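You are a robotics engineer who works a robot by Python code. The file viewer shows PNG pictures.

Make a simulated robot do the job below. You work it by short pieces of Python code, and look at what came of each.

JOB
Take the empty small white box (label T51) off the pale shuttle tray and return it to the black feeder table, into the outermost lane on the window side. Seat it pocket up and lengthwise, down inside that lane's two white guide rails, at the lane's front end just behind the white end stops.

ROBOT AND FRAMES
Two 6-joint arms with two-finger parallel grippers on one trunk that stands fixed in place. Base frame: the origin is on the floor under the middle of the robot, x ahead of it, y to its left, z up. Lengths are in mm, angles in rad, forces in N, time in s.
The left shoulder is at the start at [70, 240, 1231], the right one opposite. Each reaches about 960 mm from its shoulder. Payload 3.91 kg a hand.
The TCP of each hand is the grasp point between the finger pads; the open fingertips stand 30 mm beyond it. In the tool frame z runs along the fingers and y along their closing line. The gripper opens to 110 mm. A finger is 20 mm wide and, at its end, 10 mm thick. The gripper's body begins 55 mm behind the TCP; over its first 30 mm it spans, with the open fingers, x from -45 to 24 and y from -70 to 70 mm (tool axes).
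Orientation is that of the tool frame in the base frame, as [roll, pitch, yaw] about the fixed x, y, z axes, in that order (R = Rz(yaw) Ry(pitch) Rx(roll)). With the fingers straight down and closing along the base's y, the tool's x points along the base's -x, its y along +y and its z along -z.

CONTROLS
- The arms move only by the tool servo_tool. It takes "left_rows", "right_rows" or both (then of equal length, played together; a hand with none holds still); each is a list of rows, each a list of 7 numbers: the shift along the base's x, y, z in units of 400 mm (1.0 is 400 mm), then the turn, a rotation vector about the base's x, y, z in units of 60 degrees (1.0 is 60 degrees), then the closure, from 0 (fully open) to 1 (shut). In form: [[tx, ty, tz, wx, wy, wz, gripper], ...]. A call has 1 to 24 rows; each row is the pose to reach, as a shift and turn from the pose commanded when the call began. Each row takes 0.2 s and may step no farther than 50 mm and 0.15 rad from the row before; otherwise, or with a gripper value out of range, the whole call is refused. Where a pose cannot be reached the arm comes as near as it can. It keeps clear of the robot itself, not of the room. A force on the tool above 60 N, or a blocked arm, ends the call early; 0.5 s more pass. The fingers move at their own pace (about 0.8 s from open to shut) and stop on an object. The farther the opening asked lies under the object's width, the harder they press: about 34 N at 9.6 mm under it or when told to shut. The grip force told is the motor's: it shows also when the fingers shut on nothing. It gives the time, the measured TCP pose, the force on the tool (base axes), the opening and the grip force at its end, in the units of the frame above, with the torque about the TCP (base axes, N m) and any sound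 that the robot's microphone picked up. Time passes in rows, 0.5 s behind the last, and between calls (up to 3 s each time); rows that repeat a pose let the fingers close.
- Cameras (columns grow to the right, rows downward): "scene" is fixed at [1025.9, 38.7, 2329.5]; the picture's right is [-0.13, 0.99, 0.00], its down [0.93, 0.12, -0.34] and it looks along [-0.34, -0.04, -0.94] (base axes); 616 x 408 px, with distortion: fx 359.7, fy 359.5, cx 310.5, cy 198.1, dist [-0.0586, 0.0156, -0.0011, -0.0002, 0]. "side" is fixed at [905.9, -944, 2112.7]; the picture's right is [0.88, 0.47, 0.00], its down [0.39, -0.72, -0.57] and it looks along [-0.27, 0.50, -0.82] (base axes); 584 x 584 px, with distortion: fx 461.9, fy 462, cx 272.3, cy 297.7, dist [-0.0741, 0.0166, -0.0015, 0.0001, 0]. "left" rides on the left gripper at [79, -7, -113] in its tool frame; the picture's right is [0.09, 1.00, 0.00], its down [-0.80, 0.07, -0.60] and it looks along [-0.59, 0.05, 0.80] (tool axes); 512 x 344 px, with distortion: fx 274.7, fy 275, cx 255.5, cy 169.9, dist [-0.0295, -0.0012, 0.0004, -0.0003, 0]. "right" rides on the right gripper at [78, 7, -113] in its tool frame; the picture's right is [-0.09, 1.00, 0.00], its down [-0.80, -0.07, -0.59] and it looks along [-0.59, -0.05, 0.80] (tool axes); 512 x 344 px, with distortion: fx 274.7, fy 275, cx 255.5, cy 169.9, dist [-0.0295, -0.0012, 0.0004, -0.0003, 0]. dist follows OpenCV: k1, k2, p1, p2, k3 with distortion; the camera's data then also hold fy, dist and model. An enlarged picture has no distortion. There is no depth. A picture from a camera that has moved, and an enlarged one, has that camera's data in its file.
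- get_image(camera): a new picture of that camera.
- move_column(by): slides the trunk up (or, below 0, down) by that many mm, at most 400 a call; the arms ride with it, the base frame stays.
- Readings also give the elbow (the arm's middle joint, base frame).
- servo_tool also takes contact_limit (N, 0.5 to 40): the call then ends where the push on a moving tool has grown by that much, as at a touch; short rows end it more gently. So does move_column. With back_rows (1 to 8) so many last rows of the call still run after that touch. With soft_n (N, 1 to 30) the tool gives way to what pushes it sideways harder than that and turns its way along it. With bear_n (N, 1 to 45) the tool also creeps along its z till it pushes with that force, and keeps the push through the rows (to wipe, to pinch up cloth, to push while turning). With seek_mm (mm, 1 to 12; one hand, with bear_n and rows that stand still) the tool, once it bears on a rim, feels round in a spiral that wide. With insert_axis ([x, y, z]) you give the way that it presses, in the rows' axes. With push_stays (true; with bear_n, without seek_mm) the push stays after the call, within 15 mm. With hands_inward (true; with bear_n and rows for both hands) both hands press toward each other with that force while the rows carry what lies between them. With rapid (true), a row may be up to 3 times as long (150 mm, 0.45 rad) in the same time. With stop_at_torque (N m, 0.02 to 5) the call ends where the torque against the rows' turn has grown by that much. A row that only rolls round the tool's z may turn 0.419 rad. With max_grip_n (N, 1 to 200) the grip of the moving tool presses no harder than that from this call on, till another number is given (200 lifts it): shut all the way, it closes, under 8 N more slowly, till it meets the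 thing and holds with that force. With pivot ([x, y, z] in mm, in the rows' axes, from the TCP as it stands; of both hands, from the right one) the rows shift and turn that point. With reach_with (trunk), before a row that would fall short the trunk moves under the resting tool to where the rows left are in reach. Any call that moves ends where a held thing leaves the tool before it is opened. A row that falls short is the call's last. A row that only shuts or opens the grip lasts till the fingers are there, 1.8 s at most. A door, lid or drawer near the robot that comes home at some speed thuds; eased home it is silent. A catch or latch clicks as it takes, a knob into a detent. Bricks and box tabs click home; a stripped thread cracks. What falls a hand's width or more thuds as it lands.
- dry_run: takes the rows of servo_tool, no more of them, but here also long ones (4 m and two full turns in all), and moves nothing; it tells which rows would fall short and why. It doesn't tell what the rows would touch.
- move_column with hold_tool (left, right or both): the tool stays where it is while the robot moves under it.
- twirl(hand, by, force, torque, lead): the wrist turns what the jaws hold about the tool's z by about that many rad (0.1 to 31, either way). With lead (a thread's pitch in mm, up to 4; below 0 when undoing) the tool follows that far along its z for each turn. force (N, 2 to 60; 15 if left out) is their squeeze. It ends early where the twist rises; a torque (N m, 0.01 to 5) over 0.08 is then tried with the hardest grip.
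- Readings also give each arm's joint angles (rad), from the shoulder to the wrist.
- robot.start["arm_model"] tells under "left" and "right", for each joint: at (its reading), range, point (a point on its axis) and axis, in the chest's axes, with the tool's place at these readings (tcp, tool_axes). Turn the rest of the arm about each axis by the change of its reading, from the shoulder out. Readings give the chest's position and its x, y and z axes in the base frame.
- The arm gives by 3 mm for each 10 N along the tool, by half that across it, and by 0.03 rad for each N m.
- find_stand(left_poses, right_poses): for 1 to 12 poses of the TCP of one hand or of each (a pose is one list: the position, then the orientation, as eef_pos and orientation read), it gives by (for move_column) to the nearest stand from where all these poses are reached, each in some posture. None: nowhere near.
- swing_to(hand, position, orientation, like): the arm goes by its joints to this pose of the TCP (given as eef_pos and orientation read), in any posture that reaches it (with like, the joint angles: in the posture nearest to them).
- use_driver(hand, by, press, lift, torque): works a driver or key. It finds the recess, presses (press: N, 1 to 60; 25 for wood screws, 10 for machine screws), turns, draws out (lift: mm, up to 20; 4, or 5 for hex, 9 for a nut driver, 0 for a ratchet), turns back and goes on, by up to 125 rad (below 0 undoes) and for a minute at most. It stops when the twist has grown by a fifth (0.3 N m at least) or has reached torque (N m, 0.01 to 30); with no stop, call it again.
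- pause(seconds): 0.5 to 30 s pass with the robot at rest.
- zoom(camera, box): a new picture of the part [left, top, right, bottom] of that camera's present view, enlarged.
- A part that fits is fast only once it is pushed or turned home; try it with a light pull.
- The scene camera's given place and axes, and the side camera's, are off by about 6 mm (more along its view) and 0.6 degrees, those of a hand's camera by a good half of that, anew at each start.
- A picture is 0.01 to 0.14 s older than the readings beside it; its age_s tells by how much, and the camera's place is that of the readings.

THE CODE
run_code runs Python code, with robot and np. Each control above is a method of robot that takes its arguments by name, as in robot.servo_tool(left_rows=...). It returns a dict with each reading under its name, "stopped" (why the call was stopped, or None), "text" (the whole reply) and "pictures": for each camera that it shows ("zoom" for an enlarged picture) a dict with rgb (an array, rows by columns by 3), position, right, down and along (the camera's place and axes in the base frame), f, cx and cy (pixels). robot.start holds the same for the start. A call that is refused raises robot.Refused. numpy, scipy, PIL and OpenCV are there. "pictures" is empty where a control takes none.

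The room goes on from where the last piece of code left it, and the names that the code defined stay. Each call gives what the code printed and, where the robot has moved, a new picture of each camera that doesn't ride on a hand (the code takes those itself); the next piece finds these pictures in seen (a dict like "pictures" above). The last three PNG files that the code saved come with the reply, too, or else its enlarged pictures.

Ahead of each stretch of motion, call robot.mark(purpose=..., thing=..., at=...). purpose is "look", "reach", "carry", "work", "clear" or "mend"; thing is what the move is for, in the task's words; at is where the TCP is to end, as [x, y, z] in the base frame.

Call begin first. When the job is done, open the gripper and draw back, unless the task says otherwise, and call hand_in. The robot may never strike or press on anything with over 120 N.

Request:
begin()

```text
The code runs in /workdir/runs/start0.
time: 0.0
left_eef_pos: [439.8, 618.8, 1242.5]
left_orientation: [-3.141, -0.001, 3.141]
left_ft_force: [0.1, 0.2, 0.8]
left_torque: [0.02, 0.0, -0.02]
left_opening: 110.1
left_grip_force: 0.0
left_joint angles: [0.068, 2.007, 0.0, 1.604, 2.009, -1.625, 0.03]
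left_elbow: [78.7, 609.0, 1407.2]
right_eef_pos: [389.6, -595.7, 1246.1]
right_orientation: [-3.14, 0.001, -3.141]
right_ft_force: [0.1, -0.2, 0.4]
right_torque: [-0.04, 0.04, -0.03]
right_opening: 110.2
right_grip_force: 0.0
right_joint angles: [0.475, 1.674, 0.0, 1.77, 1.772, -2.014, 0.22]
right_elbow: [65.6, -647.7, 1278.7]
trunk travel left (down, up): [-726.0, 214.0]
chest position: [2.0, -0.3, 1231.7]
chest axes: [[1.0, -0.0004, -0.0017], [0.0004, 1.0, 0.0001], [0.0017, -0.0001, 1.0]]
at 0 s; pictures: scene, side
```

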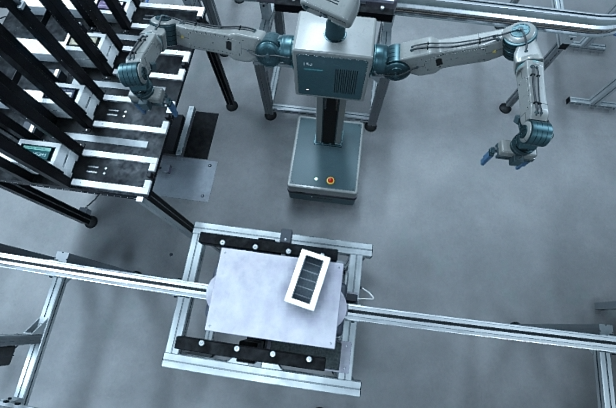

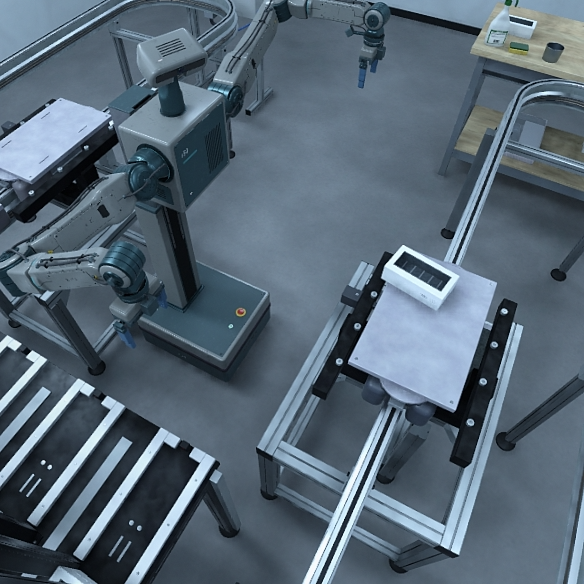

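```python
from PIL import Image
import cv2, json
print(robot.start.keys())
print(robot.start['arm_model'])
def save(p,name,scale=1):
    im=Image.fromarray(p['rgb'])
    if scale!=1: im=im.resize((int(im.width*scale),int(im.height*scale)),Image.LANCZOS)
    im.save(name)
z1=robot.zoom(camera='scene',box=[250,225,370,325])['pictures']['zoom']
z2=robot.zoom(camera='side',box=[360,220,480,340])['pictures']['zoom']
z3=robot.zoom(camera='scene',box=[0,0,250,240])['pictures']['zoom']
save(z1,'a.png');save(z2,'b.png');save(z3,'c.png')
print({k:v for k,v in z1.items() if k!='rgb'}, z1['rgb'].shape)
```

```text
dict_keys(['stopped', 'text', 'time', 'left_eef_pos', 'left_orientation', 'left_ft_force', 'left_torque', 'left_opening', 'left_grip_force', 'left_joint angles', 'left_elbow', 'right_eef_pos', 'right_orientation', 'right_ft_force', 'right_torque', 'right_opening', 'right_grip_force', 'right_joint angles', 'right_elbow', 'trunk travel left (down, up)', 'chest position', 'chest axes', 'pictures', 'arm_model'])
{'left': {'at': [0.06789, 2.00765, 0.0, 1.60343, 2.0094, -1.6242, 0.02915], 'range': [[-1.15192, 2.96706], [-0.40143, 2.56563], [0.0, 0.0], [0.03491, 2.51327], [-2.86234, 2.86234], [-2.00713, 2.00713], [-3.00197, 3.00197]], 'point': [[67.9, 165.9, 0.8], [67.9, 240.1, 0.8], [64.3, 351.5, 52.7], [75.8, 611.6, 175.2], [190.8, 626.3, 190.1], [435.2, 619.0, 203.7], [435.3, 619.0, 148.7]], 'axis': [[0.0, -1.0, 0.0001], [0.9976, 0.0, 0.0695], [0.0, 0.0, 0.0], [0.063, 0.423, -0.9039], [-0.998, 0.0296, -0.0557], [-0.0296, -0.9996, 0.0], [-0.0023, 0.0001, 1.0]], 'slides': [False, False, False, False, False, False, False], 'tcp': [435.6, 619.0, 13.7], 'tool_axes': [[-1.0, 0.0005, -0.0023], [0.0005, 1.0, -0.0001], [0.0023, -0.0001, -1.0]]}, 'right': {'at': [0.47421, 1.6736, 0.0,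 1.77011, 1.77081, -2.01394, 0.21991], 'range': [[-1.15192, 2.96706], [-0.40143, 2.56563], [0.0, 0.0], [0.03491, 2.51327], [-2.86234, 2.86234], [-2.00713, 2.00713], [-3.00197, 3.00197]], 'point': [[67.9, -165.7, 0.8], [67.9, -239.9, 0.8], [62.1, -362.3, 12.0], [66.4, -647.8, 47.4], [170.5, -644.6, 100.7], [386.0, -596.3, 206.2], [386.2, -596.4, 151.2]], 'axis': [[0.0, -1.0, 0.0001], [-0.8889, 0.0, -0.4581], [0.0, 0.0, 0.0], [-0.4557, 0.1027, 0.8842], [0.8806, 0.197, 0.431], [0.2179, -0.976, 0.0009], [0.0026, -0.0003, -1.0]], 'slides': [False, False, False, False, False, False, False], 'tcp': [386.5, -596.4, 16.2], 'tool_axes': [[-1.0, 0.0002, -0.0026], [0.0002, 1.0, -0.0003], [0.0026, -0.0003, -1.0]]}}
{'position': array([1025.9,   38.7, 2329.5]), 'right': array([-0.1321,  0.9912,  0.    ]), 'down': array([ 0.9326,  0.1243, -0.3389]), 'along': array([-0.3359, -0.0448, -0.9408]), 'f': 1459.0, 'cx': 309.8, 'cy': -109.5, 'age_s': 0.026} (411, 616, 3)
at 0 s; pictures: a.png, b.png, c.png
```

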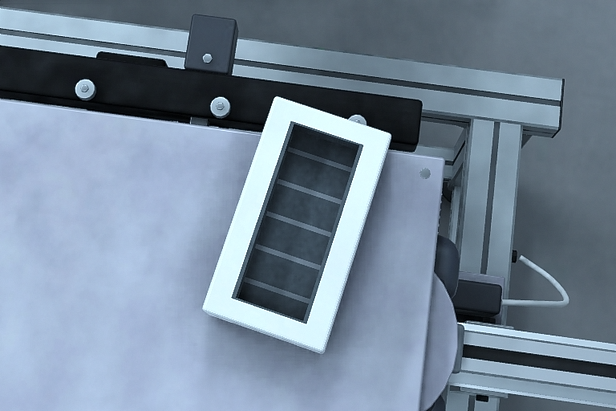

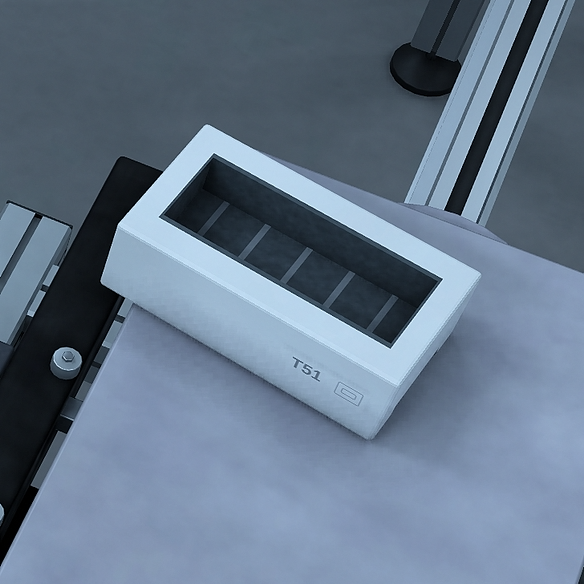

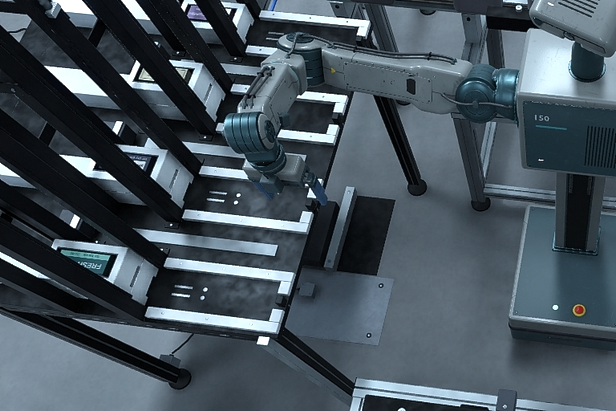

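```python
r=robot.get_image(camera='right')['pictures']['right']
l=robot.get_image(camera='left')['pictures']['left']
save(r,'a.png',2);save(l,'b.png',2)
z3=robot.zoom(camera='side',box=[0,330,254,584])['pictures']['zoom']
save(z3,'c.png',1.5)
print({k:v for k,v in r.items() if k!='rgb'})
R0=r
```

```text
{'position': array([ 312.2, -588.2, 1357.7]), 'right': array([8.900e-02, 9.961e-01, 4.000e-04]), 'down': array([ 0.8015, -0.0718,  0.5935]), 'along': array([ 0.5913, -0.0525, -0.8048]), 'f': 274.7, 'cx': 255.5, 'cy': 169.9, 'fy': 275.0, 'dist': array([-0.0295, -0.0012,  0.0004, -0.0003,  0.    ]), 'model': 'radial', 'age_s': 0.049}
at 0 s; pictures: a.png, b.png, c.png
```

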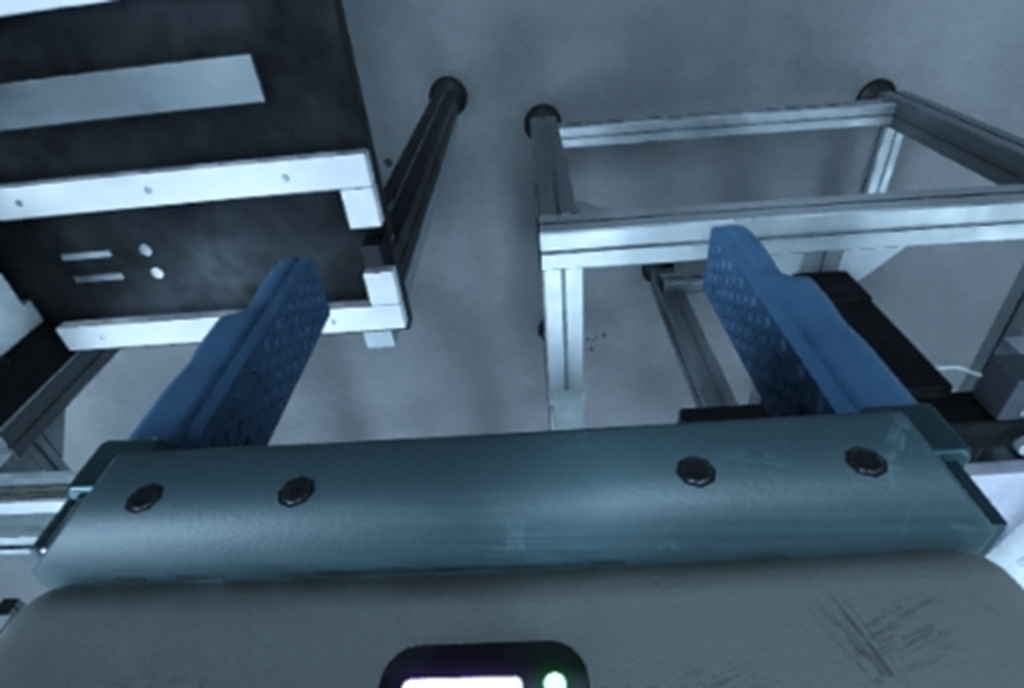

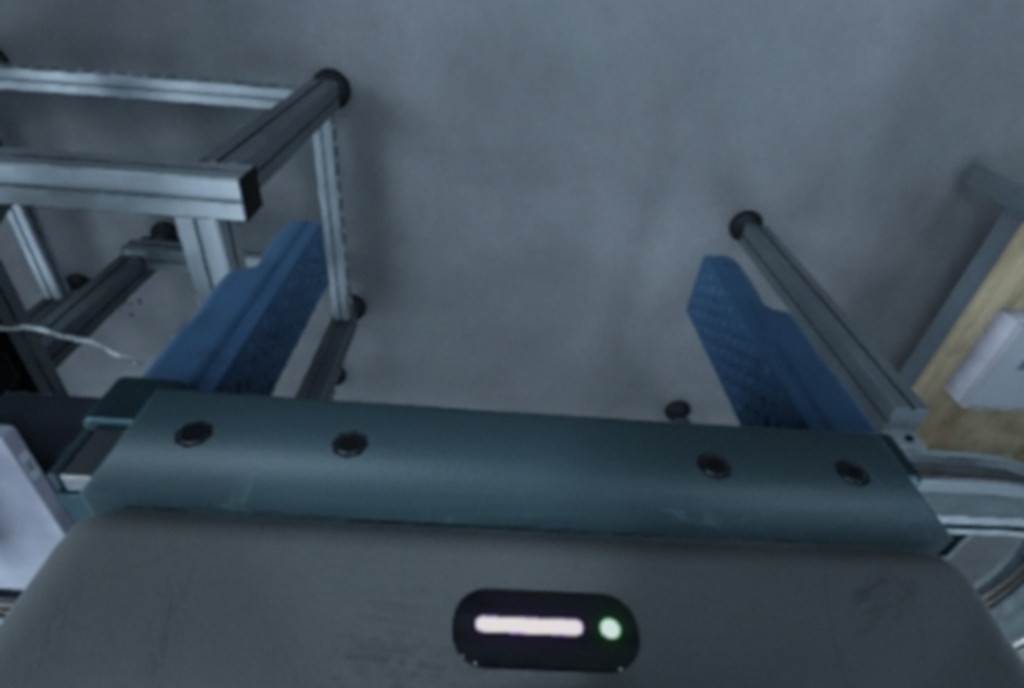

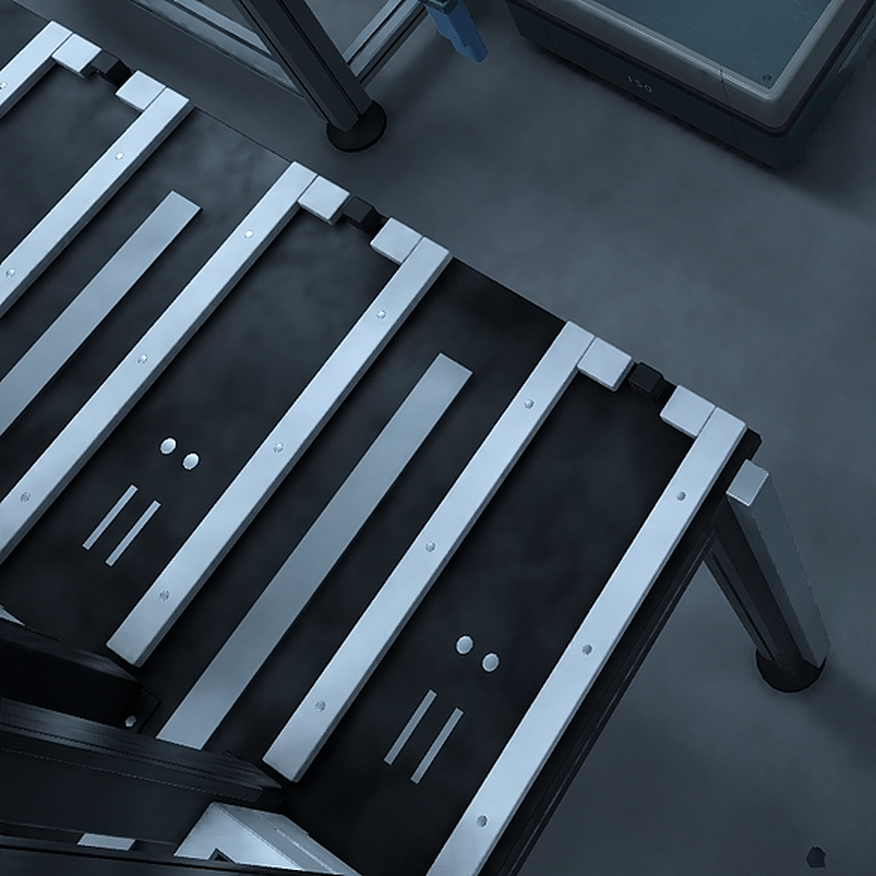

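```python
S=robot.get_image(camera='scene')['pictures']['scene']
D=robot.get_image(camera='side')['pictures']['side']
save(S,'a.png',2.5);save(D,'b.png',2)
z3=robot.zoom(camera='side',box=[340,0,584,150])['pictures']['zoom']
save(z3,'c.png',1.5)
```

```text
at 0 s; pictures: a.png, b.png, c.png
```

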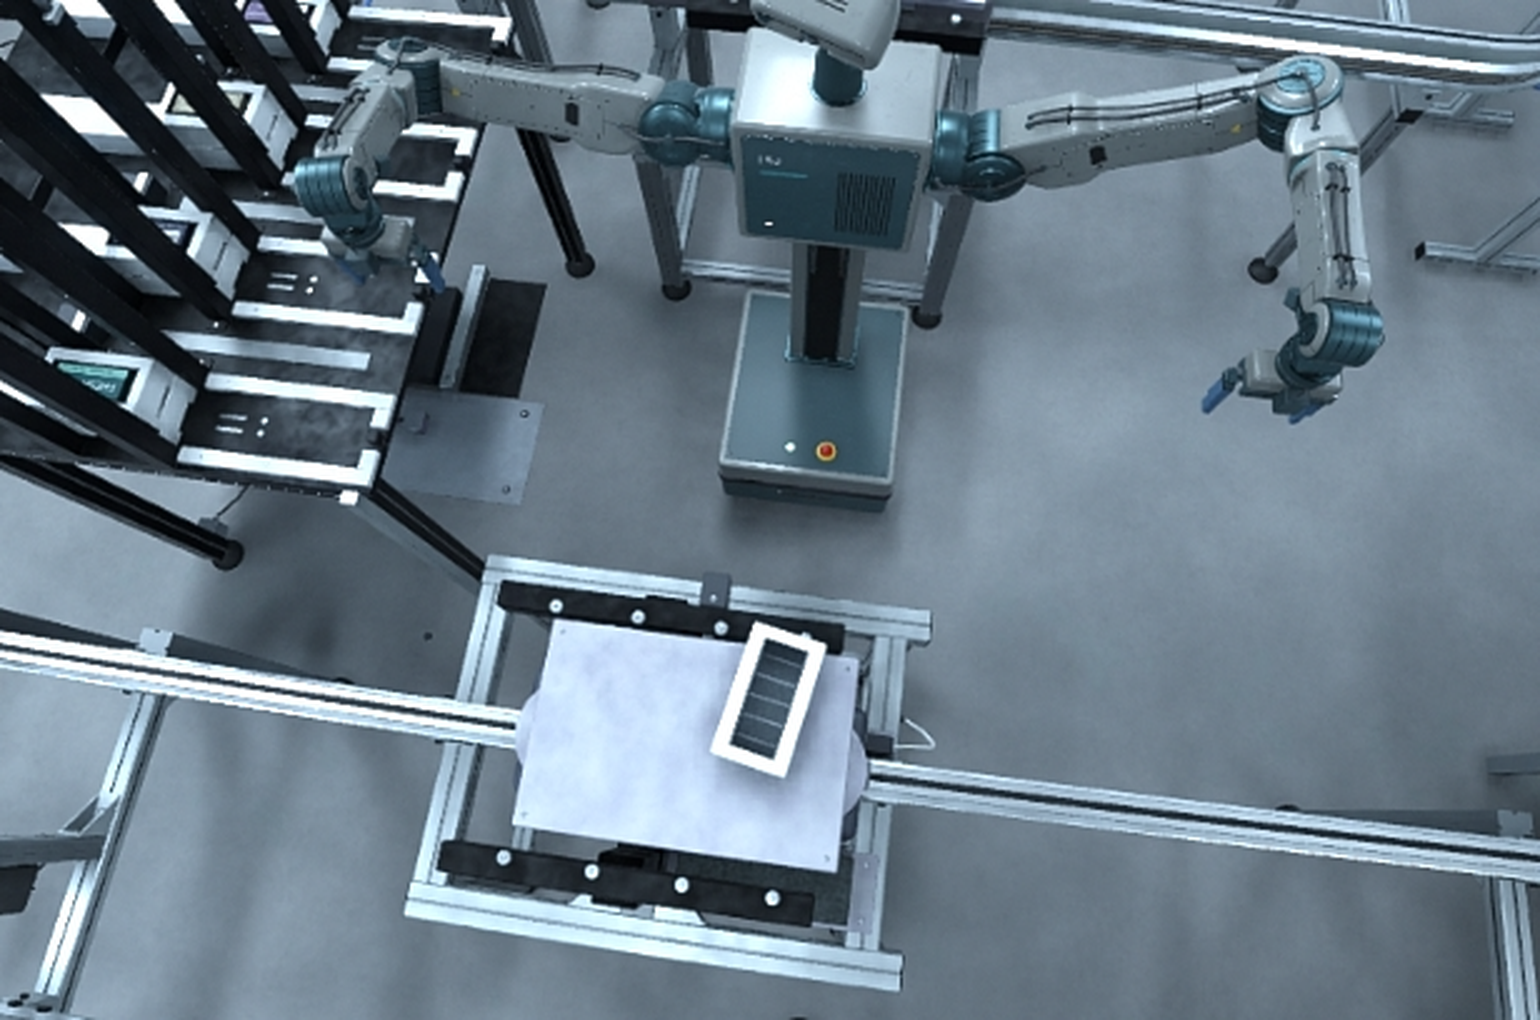

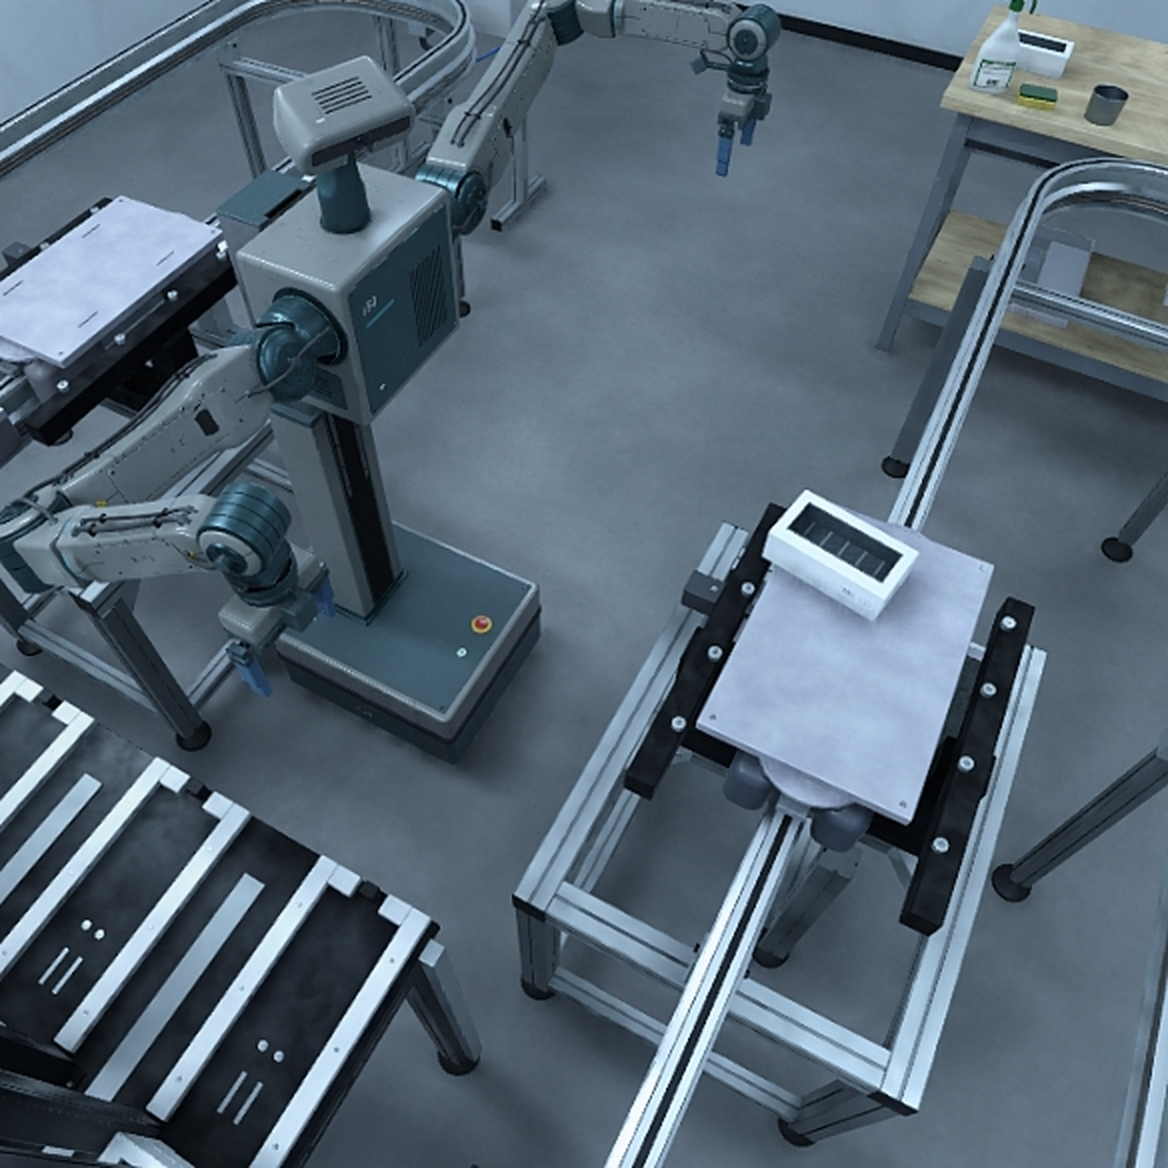

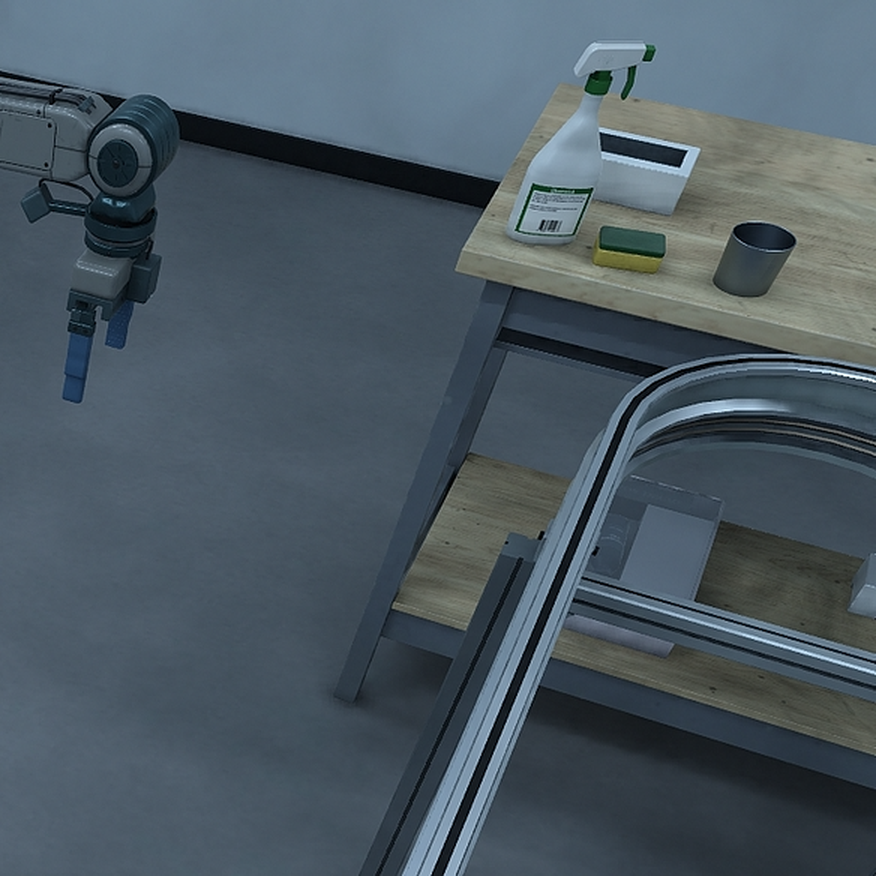

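```python
z=robot.zoom(camera='side',box=[0,0,290,150])['pictures']['zoom']
save(z,'a.png',1.7)
z=robot.zoom(camera='right',box=[0,170,130,344])['pictures']['zoom']
save(z,'b.png',1.7)
z=robot.zoom(camera='scene',box=[60,0,260,110])['pictures']['zoom']
save(z,'c.png',2)
```

```text
at 0 s; pictures: a.png, b.png, c.png
```

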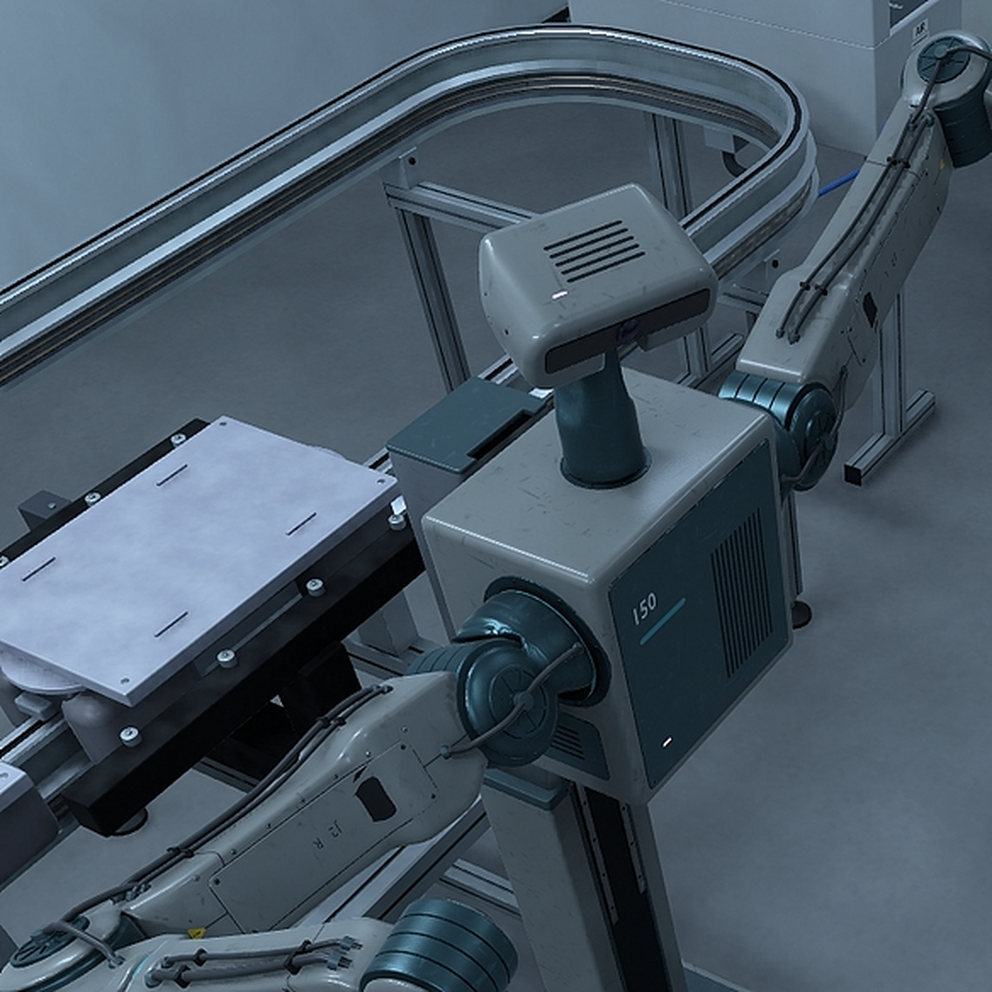

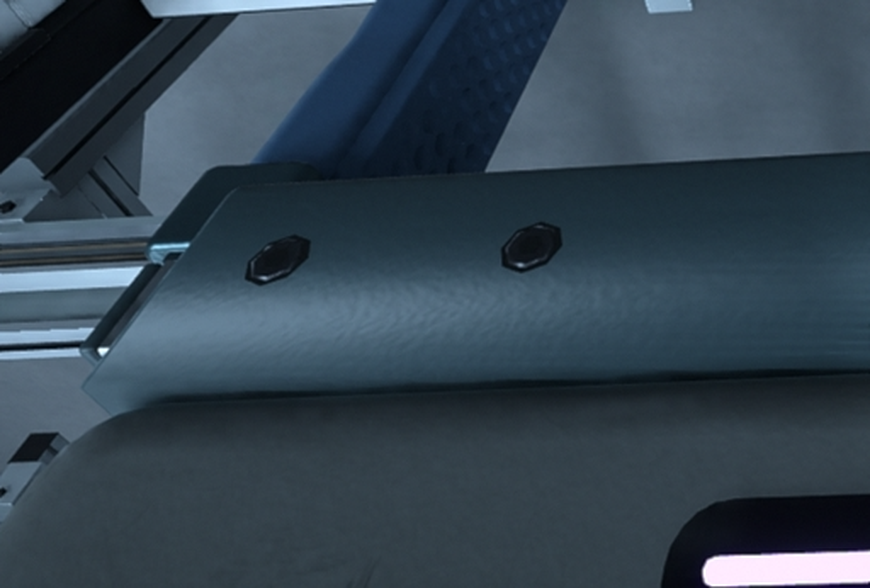

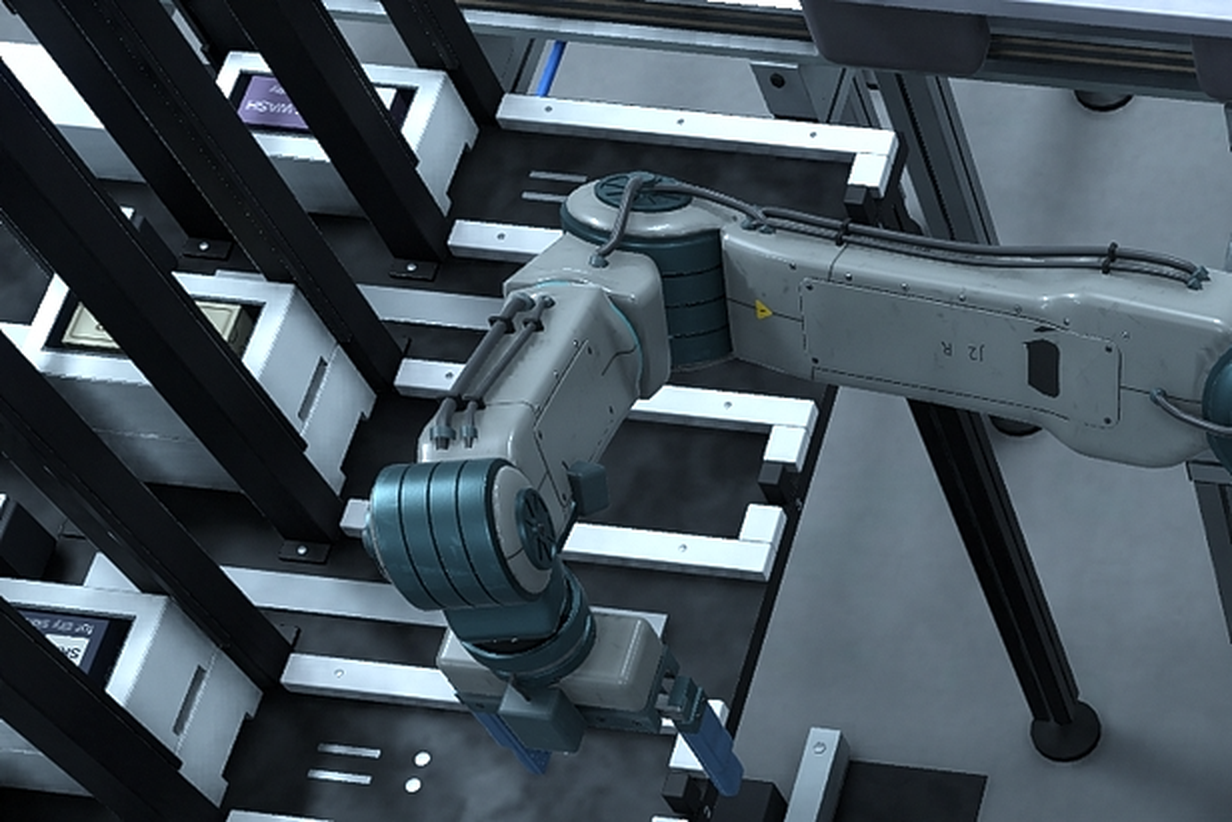

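```python
def ray(p,u,v):
    f=p['f']; fy=p.get('fy',f)
    if 'dist' in p:
        K=np.array([[f,0,p['cx']],[0,fy,p['cy']],[0,0,1.]])
        x,y=cv2.undistortPoints(np.array([[[u,v]]],float),K,np.array(p['dist'],float))[0,0]
    else:
        x,y=(u-p['cx'])/f,(v-p['cy'])/fy
    d=np.array(p['along'])+x*np.array(p['right'])+y*np.array(p['down'])
    return np.array(p['position'],float),d/np.linalg.norm(d)
def proj(p,P):
    P=np.atleast_2d(P)-p['position']
    c=np.stack([P@p['right'],P@p['down'],P@p['along']],1)
    f=p['f']; fy=p.get('fy',f)
    K=np.array([[f,0,p['cx']],[0,fy,p['cy']],[0,0,1.]])
    return cv2.projectPoints(c,np.zeros(3),np.zeros(3),K,np.array(p.get('dist',np.zeros(5)),float))[0][:,0]
def tri(*obs):
    A=np.zeros((3,3));b=np.zeros(3);rs=[]
    for p,u,v in obs:
        o,d=ray(p,u,v);M=np.eye(3)-np.outer(d,d);A+=M;b+=M@o;rs.append((o,M))
    X=np.linalg.solve(A,b)
    return X,[round(float(np.linalg.norm(M@(X-o))),1) for o,M in rs]
def onz(p,u,v,z):
    o,d=ray(p,u,v);return o+d*(z-o[2])/d[2]
np.set_printoptions(precision=1,suppress=True)
a=[(275,96),(392,133),(323,351),(203,308)]
b=[(118,225),(207,124),(481,273),(400,385)]
C=[]
for i,j in zip(a,b):
    X,e=tri((z1,*i),(z2,*j));print(X,e);C.append(X)
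C=np.array(C)
print([np.linalg.norm(C[i]-C[(i+1)%4]) for i in range(4)])
a=[(291,121),(363,145),(306,324),(232,298)]
b=[(160,217),(214,153),(443,279),(391,348)]
Ci=[]
for i,j in zip(a,b):
    X,e=tri((z1,*i),(z2,*j));print(X,e);Ci.append(X)
Ci=np.array(Ci)
print([np.linalg.norm(Ci[i]-Ci[(i+1)%4]) for i in range(4)])
print('tray')
for i,j in [((562,631),(712,717)),((524,815),(903,804)),((827,859),(981,568))]:
    print(tri((S,i[0]/2.5-.3,i[1]/2.5-.3),(D,j[0]/2-.25,j[1]/2-.25)))
zl1=robot.zoom(camera='scene',box=[60,135,170,210])['pictures']['zoom']
zl2=robot.zoom(camera='side',box=[65,415,234,584])['pictures']['zoom']
zl3=robot.zoom(camera='right',box=[0,50,220,200])['pictures']['zoom']
save(zl1,'a.png',2);save(zl2,'b.png',2);save(zl3,'c.png',2)
```

```text
[ 780.6  -28.6 1051.1] [14.9, 14.9]
[ 800.9   77.4 1051.5] [16.2, 16.2]
[ 989.1   40.6 1049.5] [15.5, 15.5]
[ 968.5  -64.4 1049.3] [16.0, 16.0]
[np.float64(107.98511058602713), np.float64(191.738578859492), np.float64(107.04699835461335), np.float64(191.3085076225828)]
[ 801.3  -11.6 1052.7] [15.2, 15.2]
[ 814.1   53.6 1053.6] [15.2, 15.2]
[ 969.6   23.7 1051.2] [15.6, 15.6]
[ 956.7  -41.2 1050. ] [15.4, 15.4]
[np.float64(66.41734906129183), np.float64(158.4478337861925), np.float64(66.1449859662216), np.float64(158.1717994175733)]
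tray
(array([ 818.5, -319.6,  988. ]), [13.4, 13.4])
(array([1087.3, -321. ,  986.5]), [14.7, 14.7])
(array([1088.1,  112.9,  988. ]), [15.8, 15.8])
at 0 s; pictures: a.png, b.png, c.png
```

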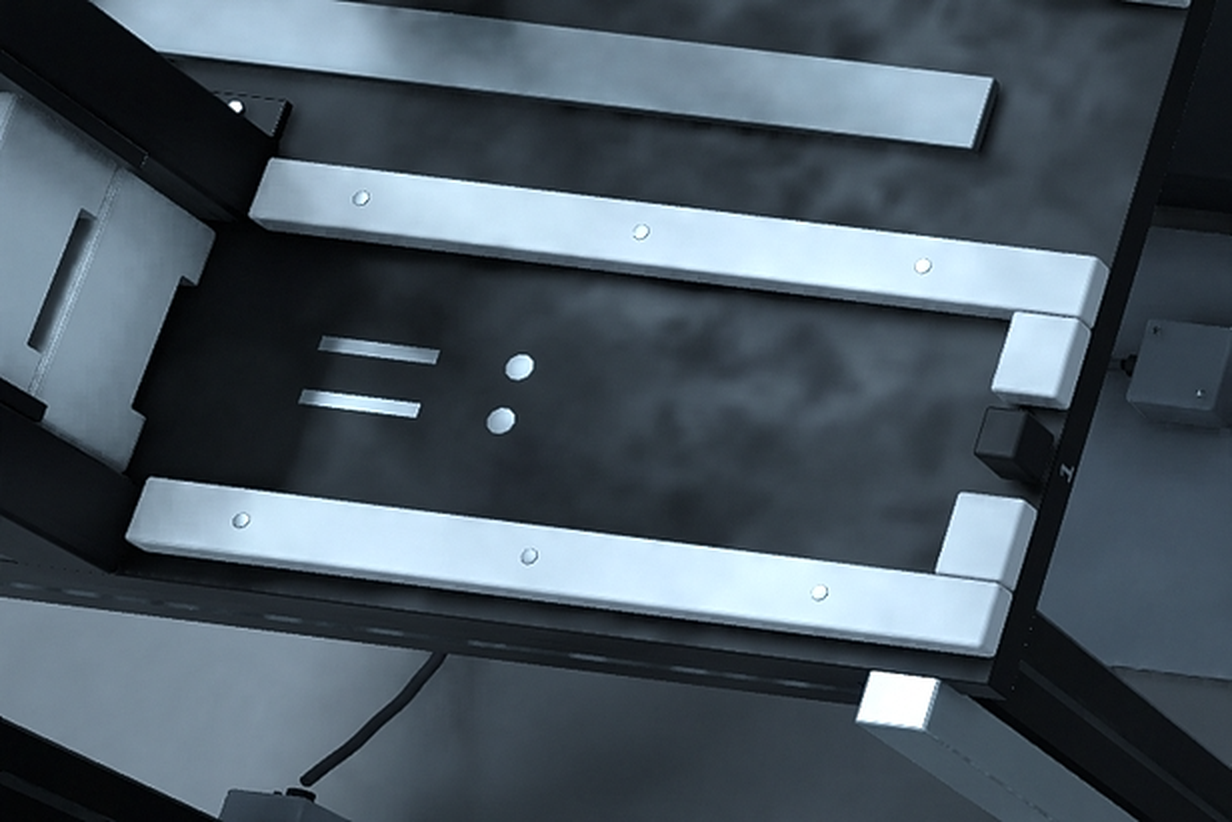

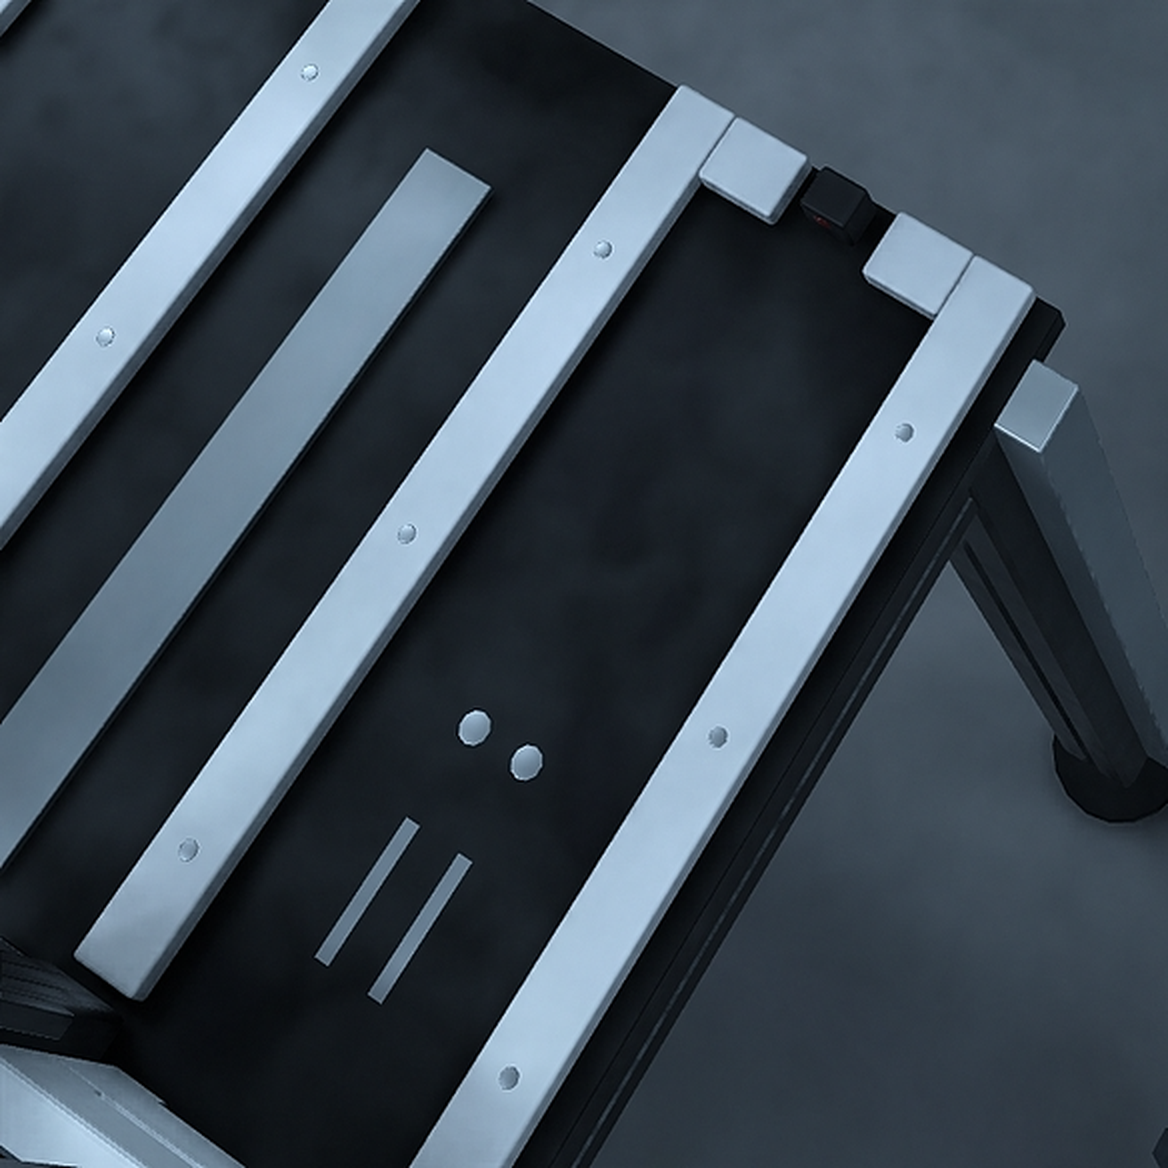

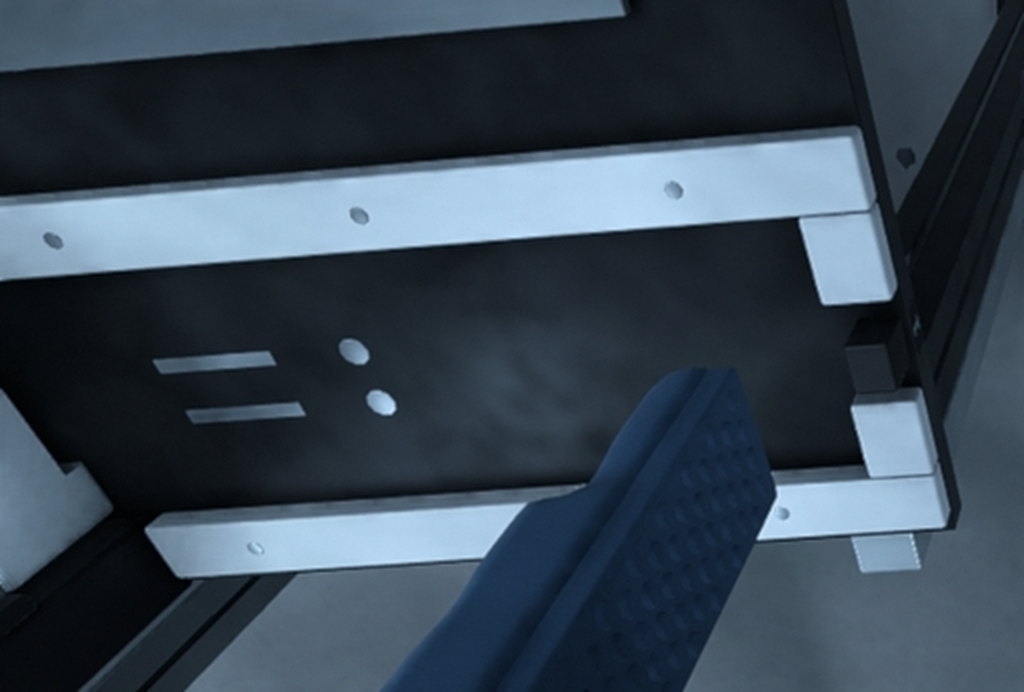

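```python
def h(u,v,s=2): return ((u+.5)/s-.5,(v+.5)/s-.5)
lane={
's_in1':[(zl1,*h(923,266)),(zl2,*h(602.5,249)),(zl3,*h(673,189))],
's_in2':[(zl1,*h(641,232)),(zl2,*h(406.5,533)),(zl3,*h(359,215))],
's_in3':[(zl1,*h(361,198)),(zl2,*h(188,850)),(zl3,*h(53,241))],
's_out1':[(zl1,*h(819,593)),(zl2,*h(904,432)),(zl3,*h(783,513))],
's_out2':[(zl1,*h(529,556)),(zl2,*h(718,737))],
's_out3':[(zl1,*h(241,520)),(zl2,*h(509,1078)),(zl3,*h(255,548))],
'dot1':[(zl1,*h(519.5,367)),(zl2,*h(474.5,727)),(zl3,*h(354,351))],
'dot2':[(zl1,*h(500.5,420)),(zl2,*h(526,762)),(zl3,*h(381,402))],
'c_in':[(zl1,*h(1013,314)),(zl2,*h(699,175)),(zl3,*h(799,217))],
'c_out':[(zl1,*h(936,572)),(zl2,*h(936,316)),(zl3,*h(869,477))],
}
for k,o in lane.items():
    print(k,tri(*o[:2]), tri(o[0],o[-1]) if len(o)>2 else '', tri(*o[1:]) if len(o)>2 else '')
st=robot.start
def zoomat(cam,P,half):
    u,v=proj({'scene':S,'side':D}[cam],P)[0]
    return robot.zoom(camera=cam,box=[int(max(0,u-half)),int(max(0,v-half)),int(u+half),int(v+half)])['pictures']['zoom']
F={}
ims=[]
for hand in ['right','left']:
    P=np.array(st[hand+'_eef_pos'])
    for cam in ['scene','side']:
        z=zoomat(cam,P,34 if cam=='scene' else 48);F[hand,cam]=z
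        im=cv2.resize(z['rgb'],None,fx=1,fy=1)
        for sy in (-1,1):
            for dx in (-10,10):
                for dy in (55,65):
                    u,v=proj(z,P+[dx,sy*dy,-30])[0]
                    cv2.circle(im,(int(round(u)),int(round(v))),2,(255,0,0),-1)
        ims.append(im);print(im.shape)
can=np.zeros((1170,1200,3),np.uint8)
for im,(y,x) in zip(ims,[(0,0),(0,616),(585,0),(585,616)]): can[y:y+im.shape[0],x:x+im.shape[1]]=im
Image.fromarray(can).save('a.png')
```

```text
s_in1 (array([ 449.6, -787. ,  916.6]), [11.1, 11.1]) (array([ 446.6, -777.1,  938.3]), [1.0, 1.0]) (array([ 457.4, -789. ,  910. ]), [2.3, 2.3])
s_in2 (array([ 448.3, -907.4,  914.1]), [10.6, 10.6]) (array([ 446.6, -893.2,  937. ]), [0.5, 0.5]) (array([ 456.4, -909.6,  910.9]), [2.4, 2.4])
s_in3 (array([  446.8, -1028.4,   911.3]), [10.1, 10.1]) (array([  446.6, -1010.7,   935. ]), [1.5, 1.5]) (array([  455.6, -1030.1,   911.4]), [2.3, 2.3])
s_out1 (array([ 593.2, -788. ,  914.7]), [11.4, 11.4]) (array([ 587.1, -779.4,  933.3]), [1.3, 1.3]) (array([ 603.1, -789.9,  910.5]), [1.3, 1.3])
s_out2 (array([ 592. , -908.5,  912.2]), [11.1, 11.1])  
s_out3 (array([  590.8, -1029.6,   909.3]), [10.6, 10.6]) (array([  586.7, -1013.9,   931. ]), [0.3, 0.3]) (array([  600.6, -1031.6,   911.1]), [2.0, 2.0])
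dot1 (array([ 507.6, -948.1,  898.5]), [10.7, 10.7]) (array([ 504.7, -933.6,  921. ]), [0.4, 0.4]) (array([ 516.6, -950.3,  896.8]), [2.2, 2.2])
dot2 (array([ 531.5, -948.3,  898.2]), [10.8, 10.8]) (array([ 527.9, -934.1,  920.4]), [0.2, 0.2]) (array([ 540.7, -950.6,  896.9]), [2.1, 2.1])
c_in (array([ 465.8, -744.7,  916.4]), [11.3, 11.3]) (array([ 461.4, -737.1,  935.2]), [1.2, 1.2]) (array([ 473. , -746.3,  907.1]), [2.3, 2.3])
c_out (array([ 578.9, -745.4,  913.4]), [12.3, 12.3]) (array([ 572.5, -738.2,  932.7]), [2.4, 2.4]) (array([ 589.3, -747.8,  908.6]), [1.8, 1.8])
(411, 616, 3)
(584, 584, 3)
(411, 616, 3)
(584, 584, 3)
at 0 s; pictures: a.png
```

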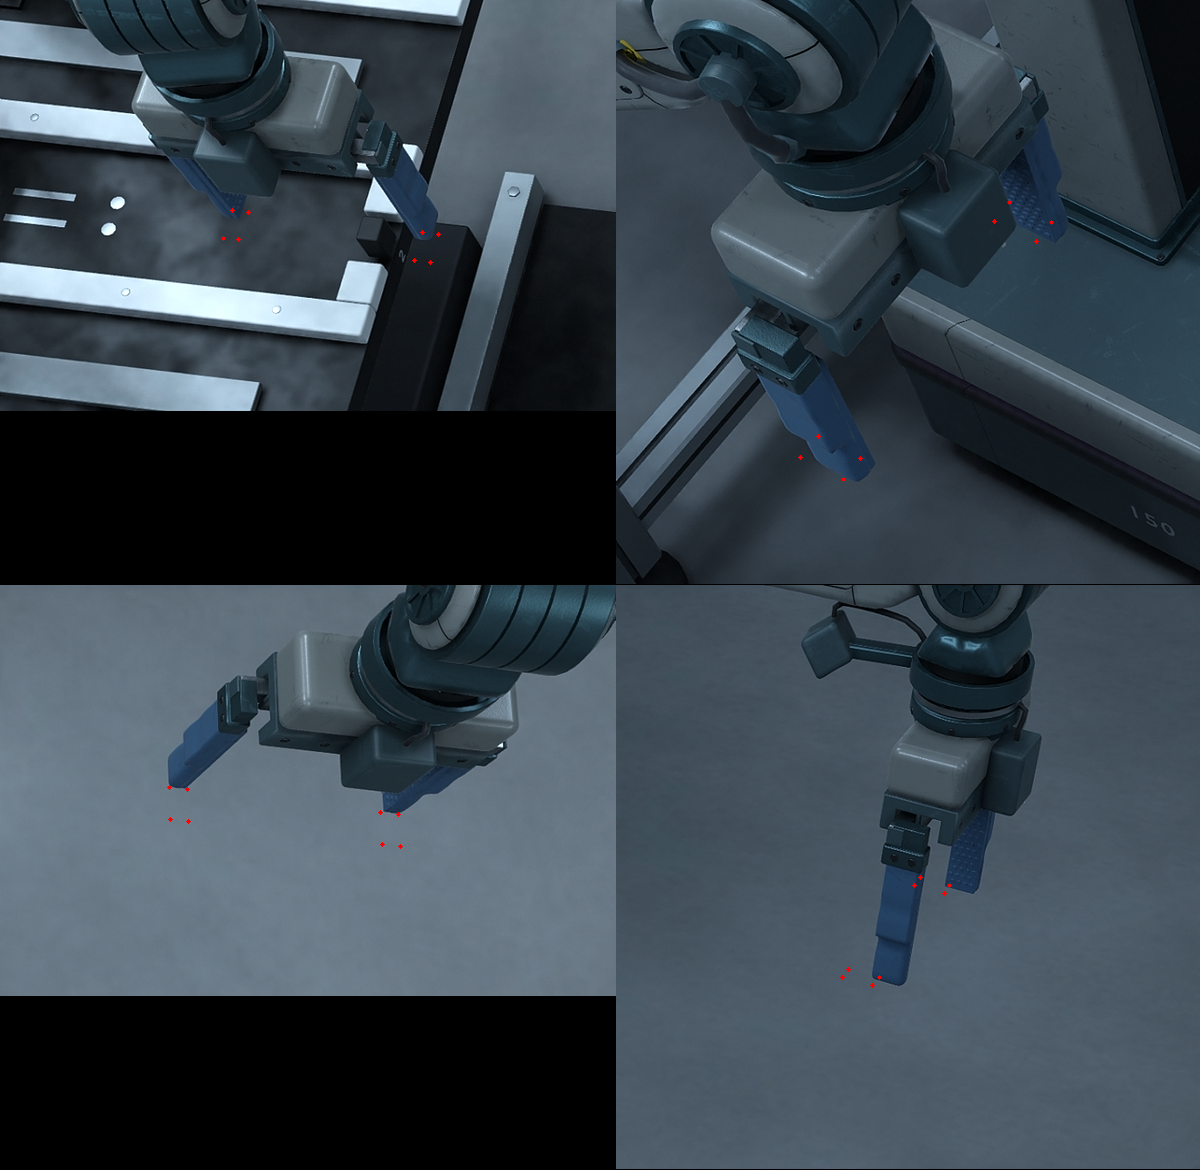

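```python
def crop(p,u,v,half=40,s=7,grid=10,gain=1.3):
    im=p['rgb'];u0,v0=int(u-half),int(v-half)
    pad=cv2.copyMakeBorder(im,200,200,200,200,cv2.BORDER_CONSTANT)
    c=pad[v0+200:v0+200+2*half,u0+200:u0+200+2*half]
    c=np.clip(cv2.resize(c,None,fx=s,fy=s,interpolation=cv2.INTER_CUBIC).astype(float)*gain,0,255).astype(np.uint8)
    for k in range((u0//grid+1)*grid,u0+2*half,grid):
        x=int((k-u0+.5)*s);cv2.line(c,(x,0),(x,8),(255,255,0),1);cv2.putText(c,str(k),(x-12,20),0,.35,(255,255,0),1)
        for m in range((v0//grid+1)*grid,v0+2*half,grid):
            cv2.circle(c,(x,int((m-v0+.5)*s)),1,(255,255,0),-1)
    for k in range((v0//grid+1)*grid,v0+2*half,grid):
        y=int((k-v0+.5)*s);cv2.line(c,(0,y),(8,y),(255,255,0),1);cv2.putText(c,str(k),(10,y+4),0,.35,(255,255,0),1)
    return c
def sheet(cs,name,n=3):
    while len(cs)%n: cs.append(np.zeros_like(cs[0]))
    Image.fromarray(np.vstack([np.hstack(cs[i:i+n]) for i in range(0,len(cs),n)])).save(name)
sheet([crop(F['right','scene'],420,220,35),crop(F['left','scene'],185,185,35),crop(F['left','scene'],400,210,35),
       crop(F['right','side'],235,460,35),crop(F['right','side'],425,220,35),crop(F['left','side'],275,380,35),crop(F['left','side'],348,290,35),crop(R0,150,145,35),crop(R0,368,130,35)],'a.png')
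```

```text
at 0 s; pictures: a.png
```

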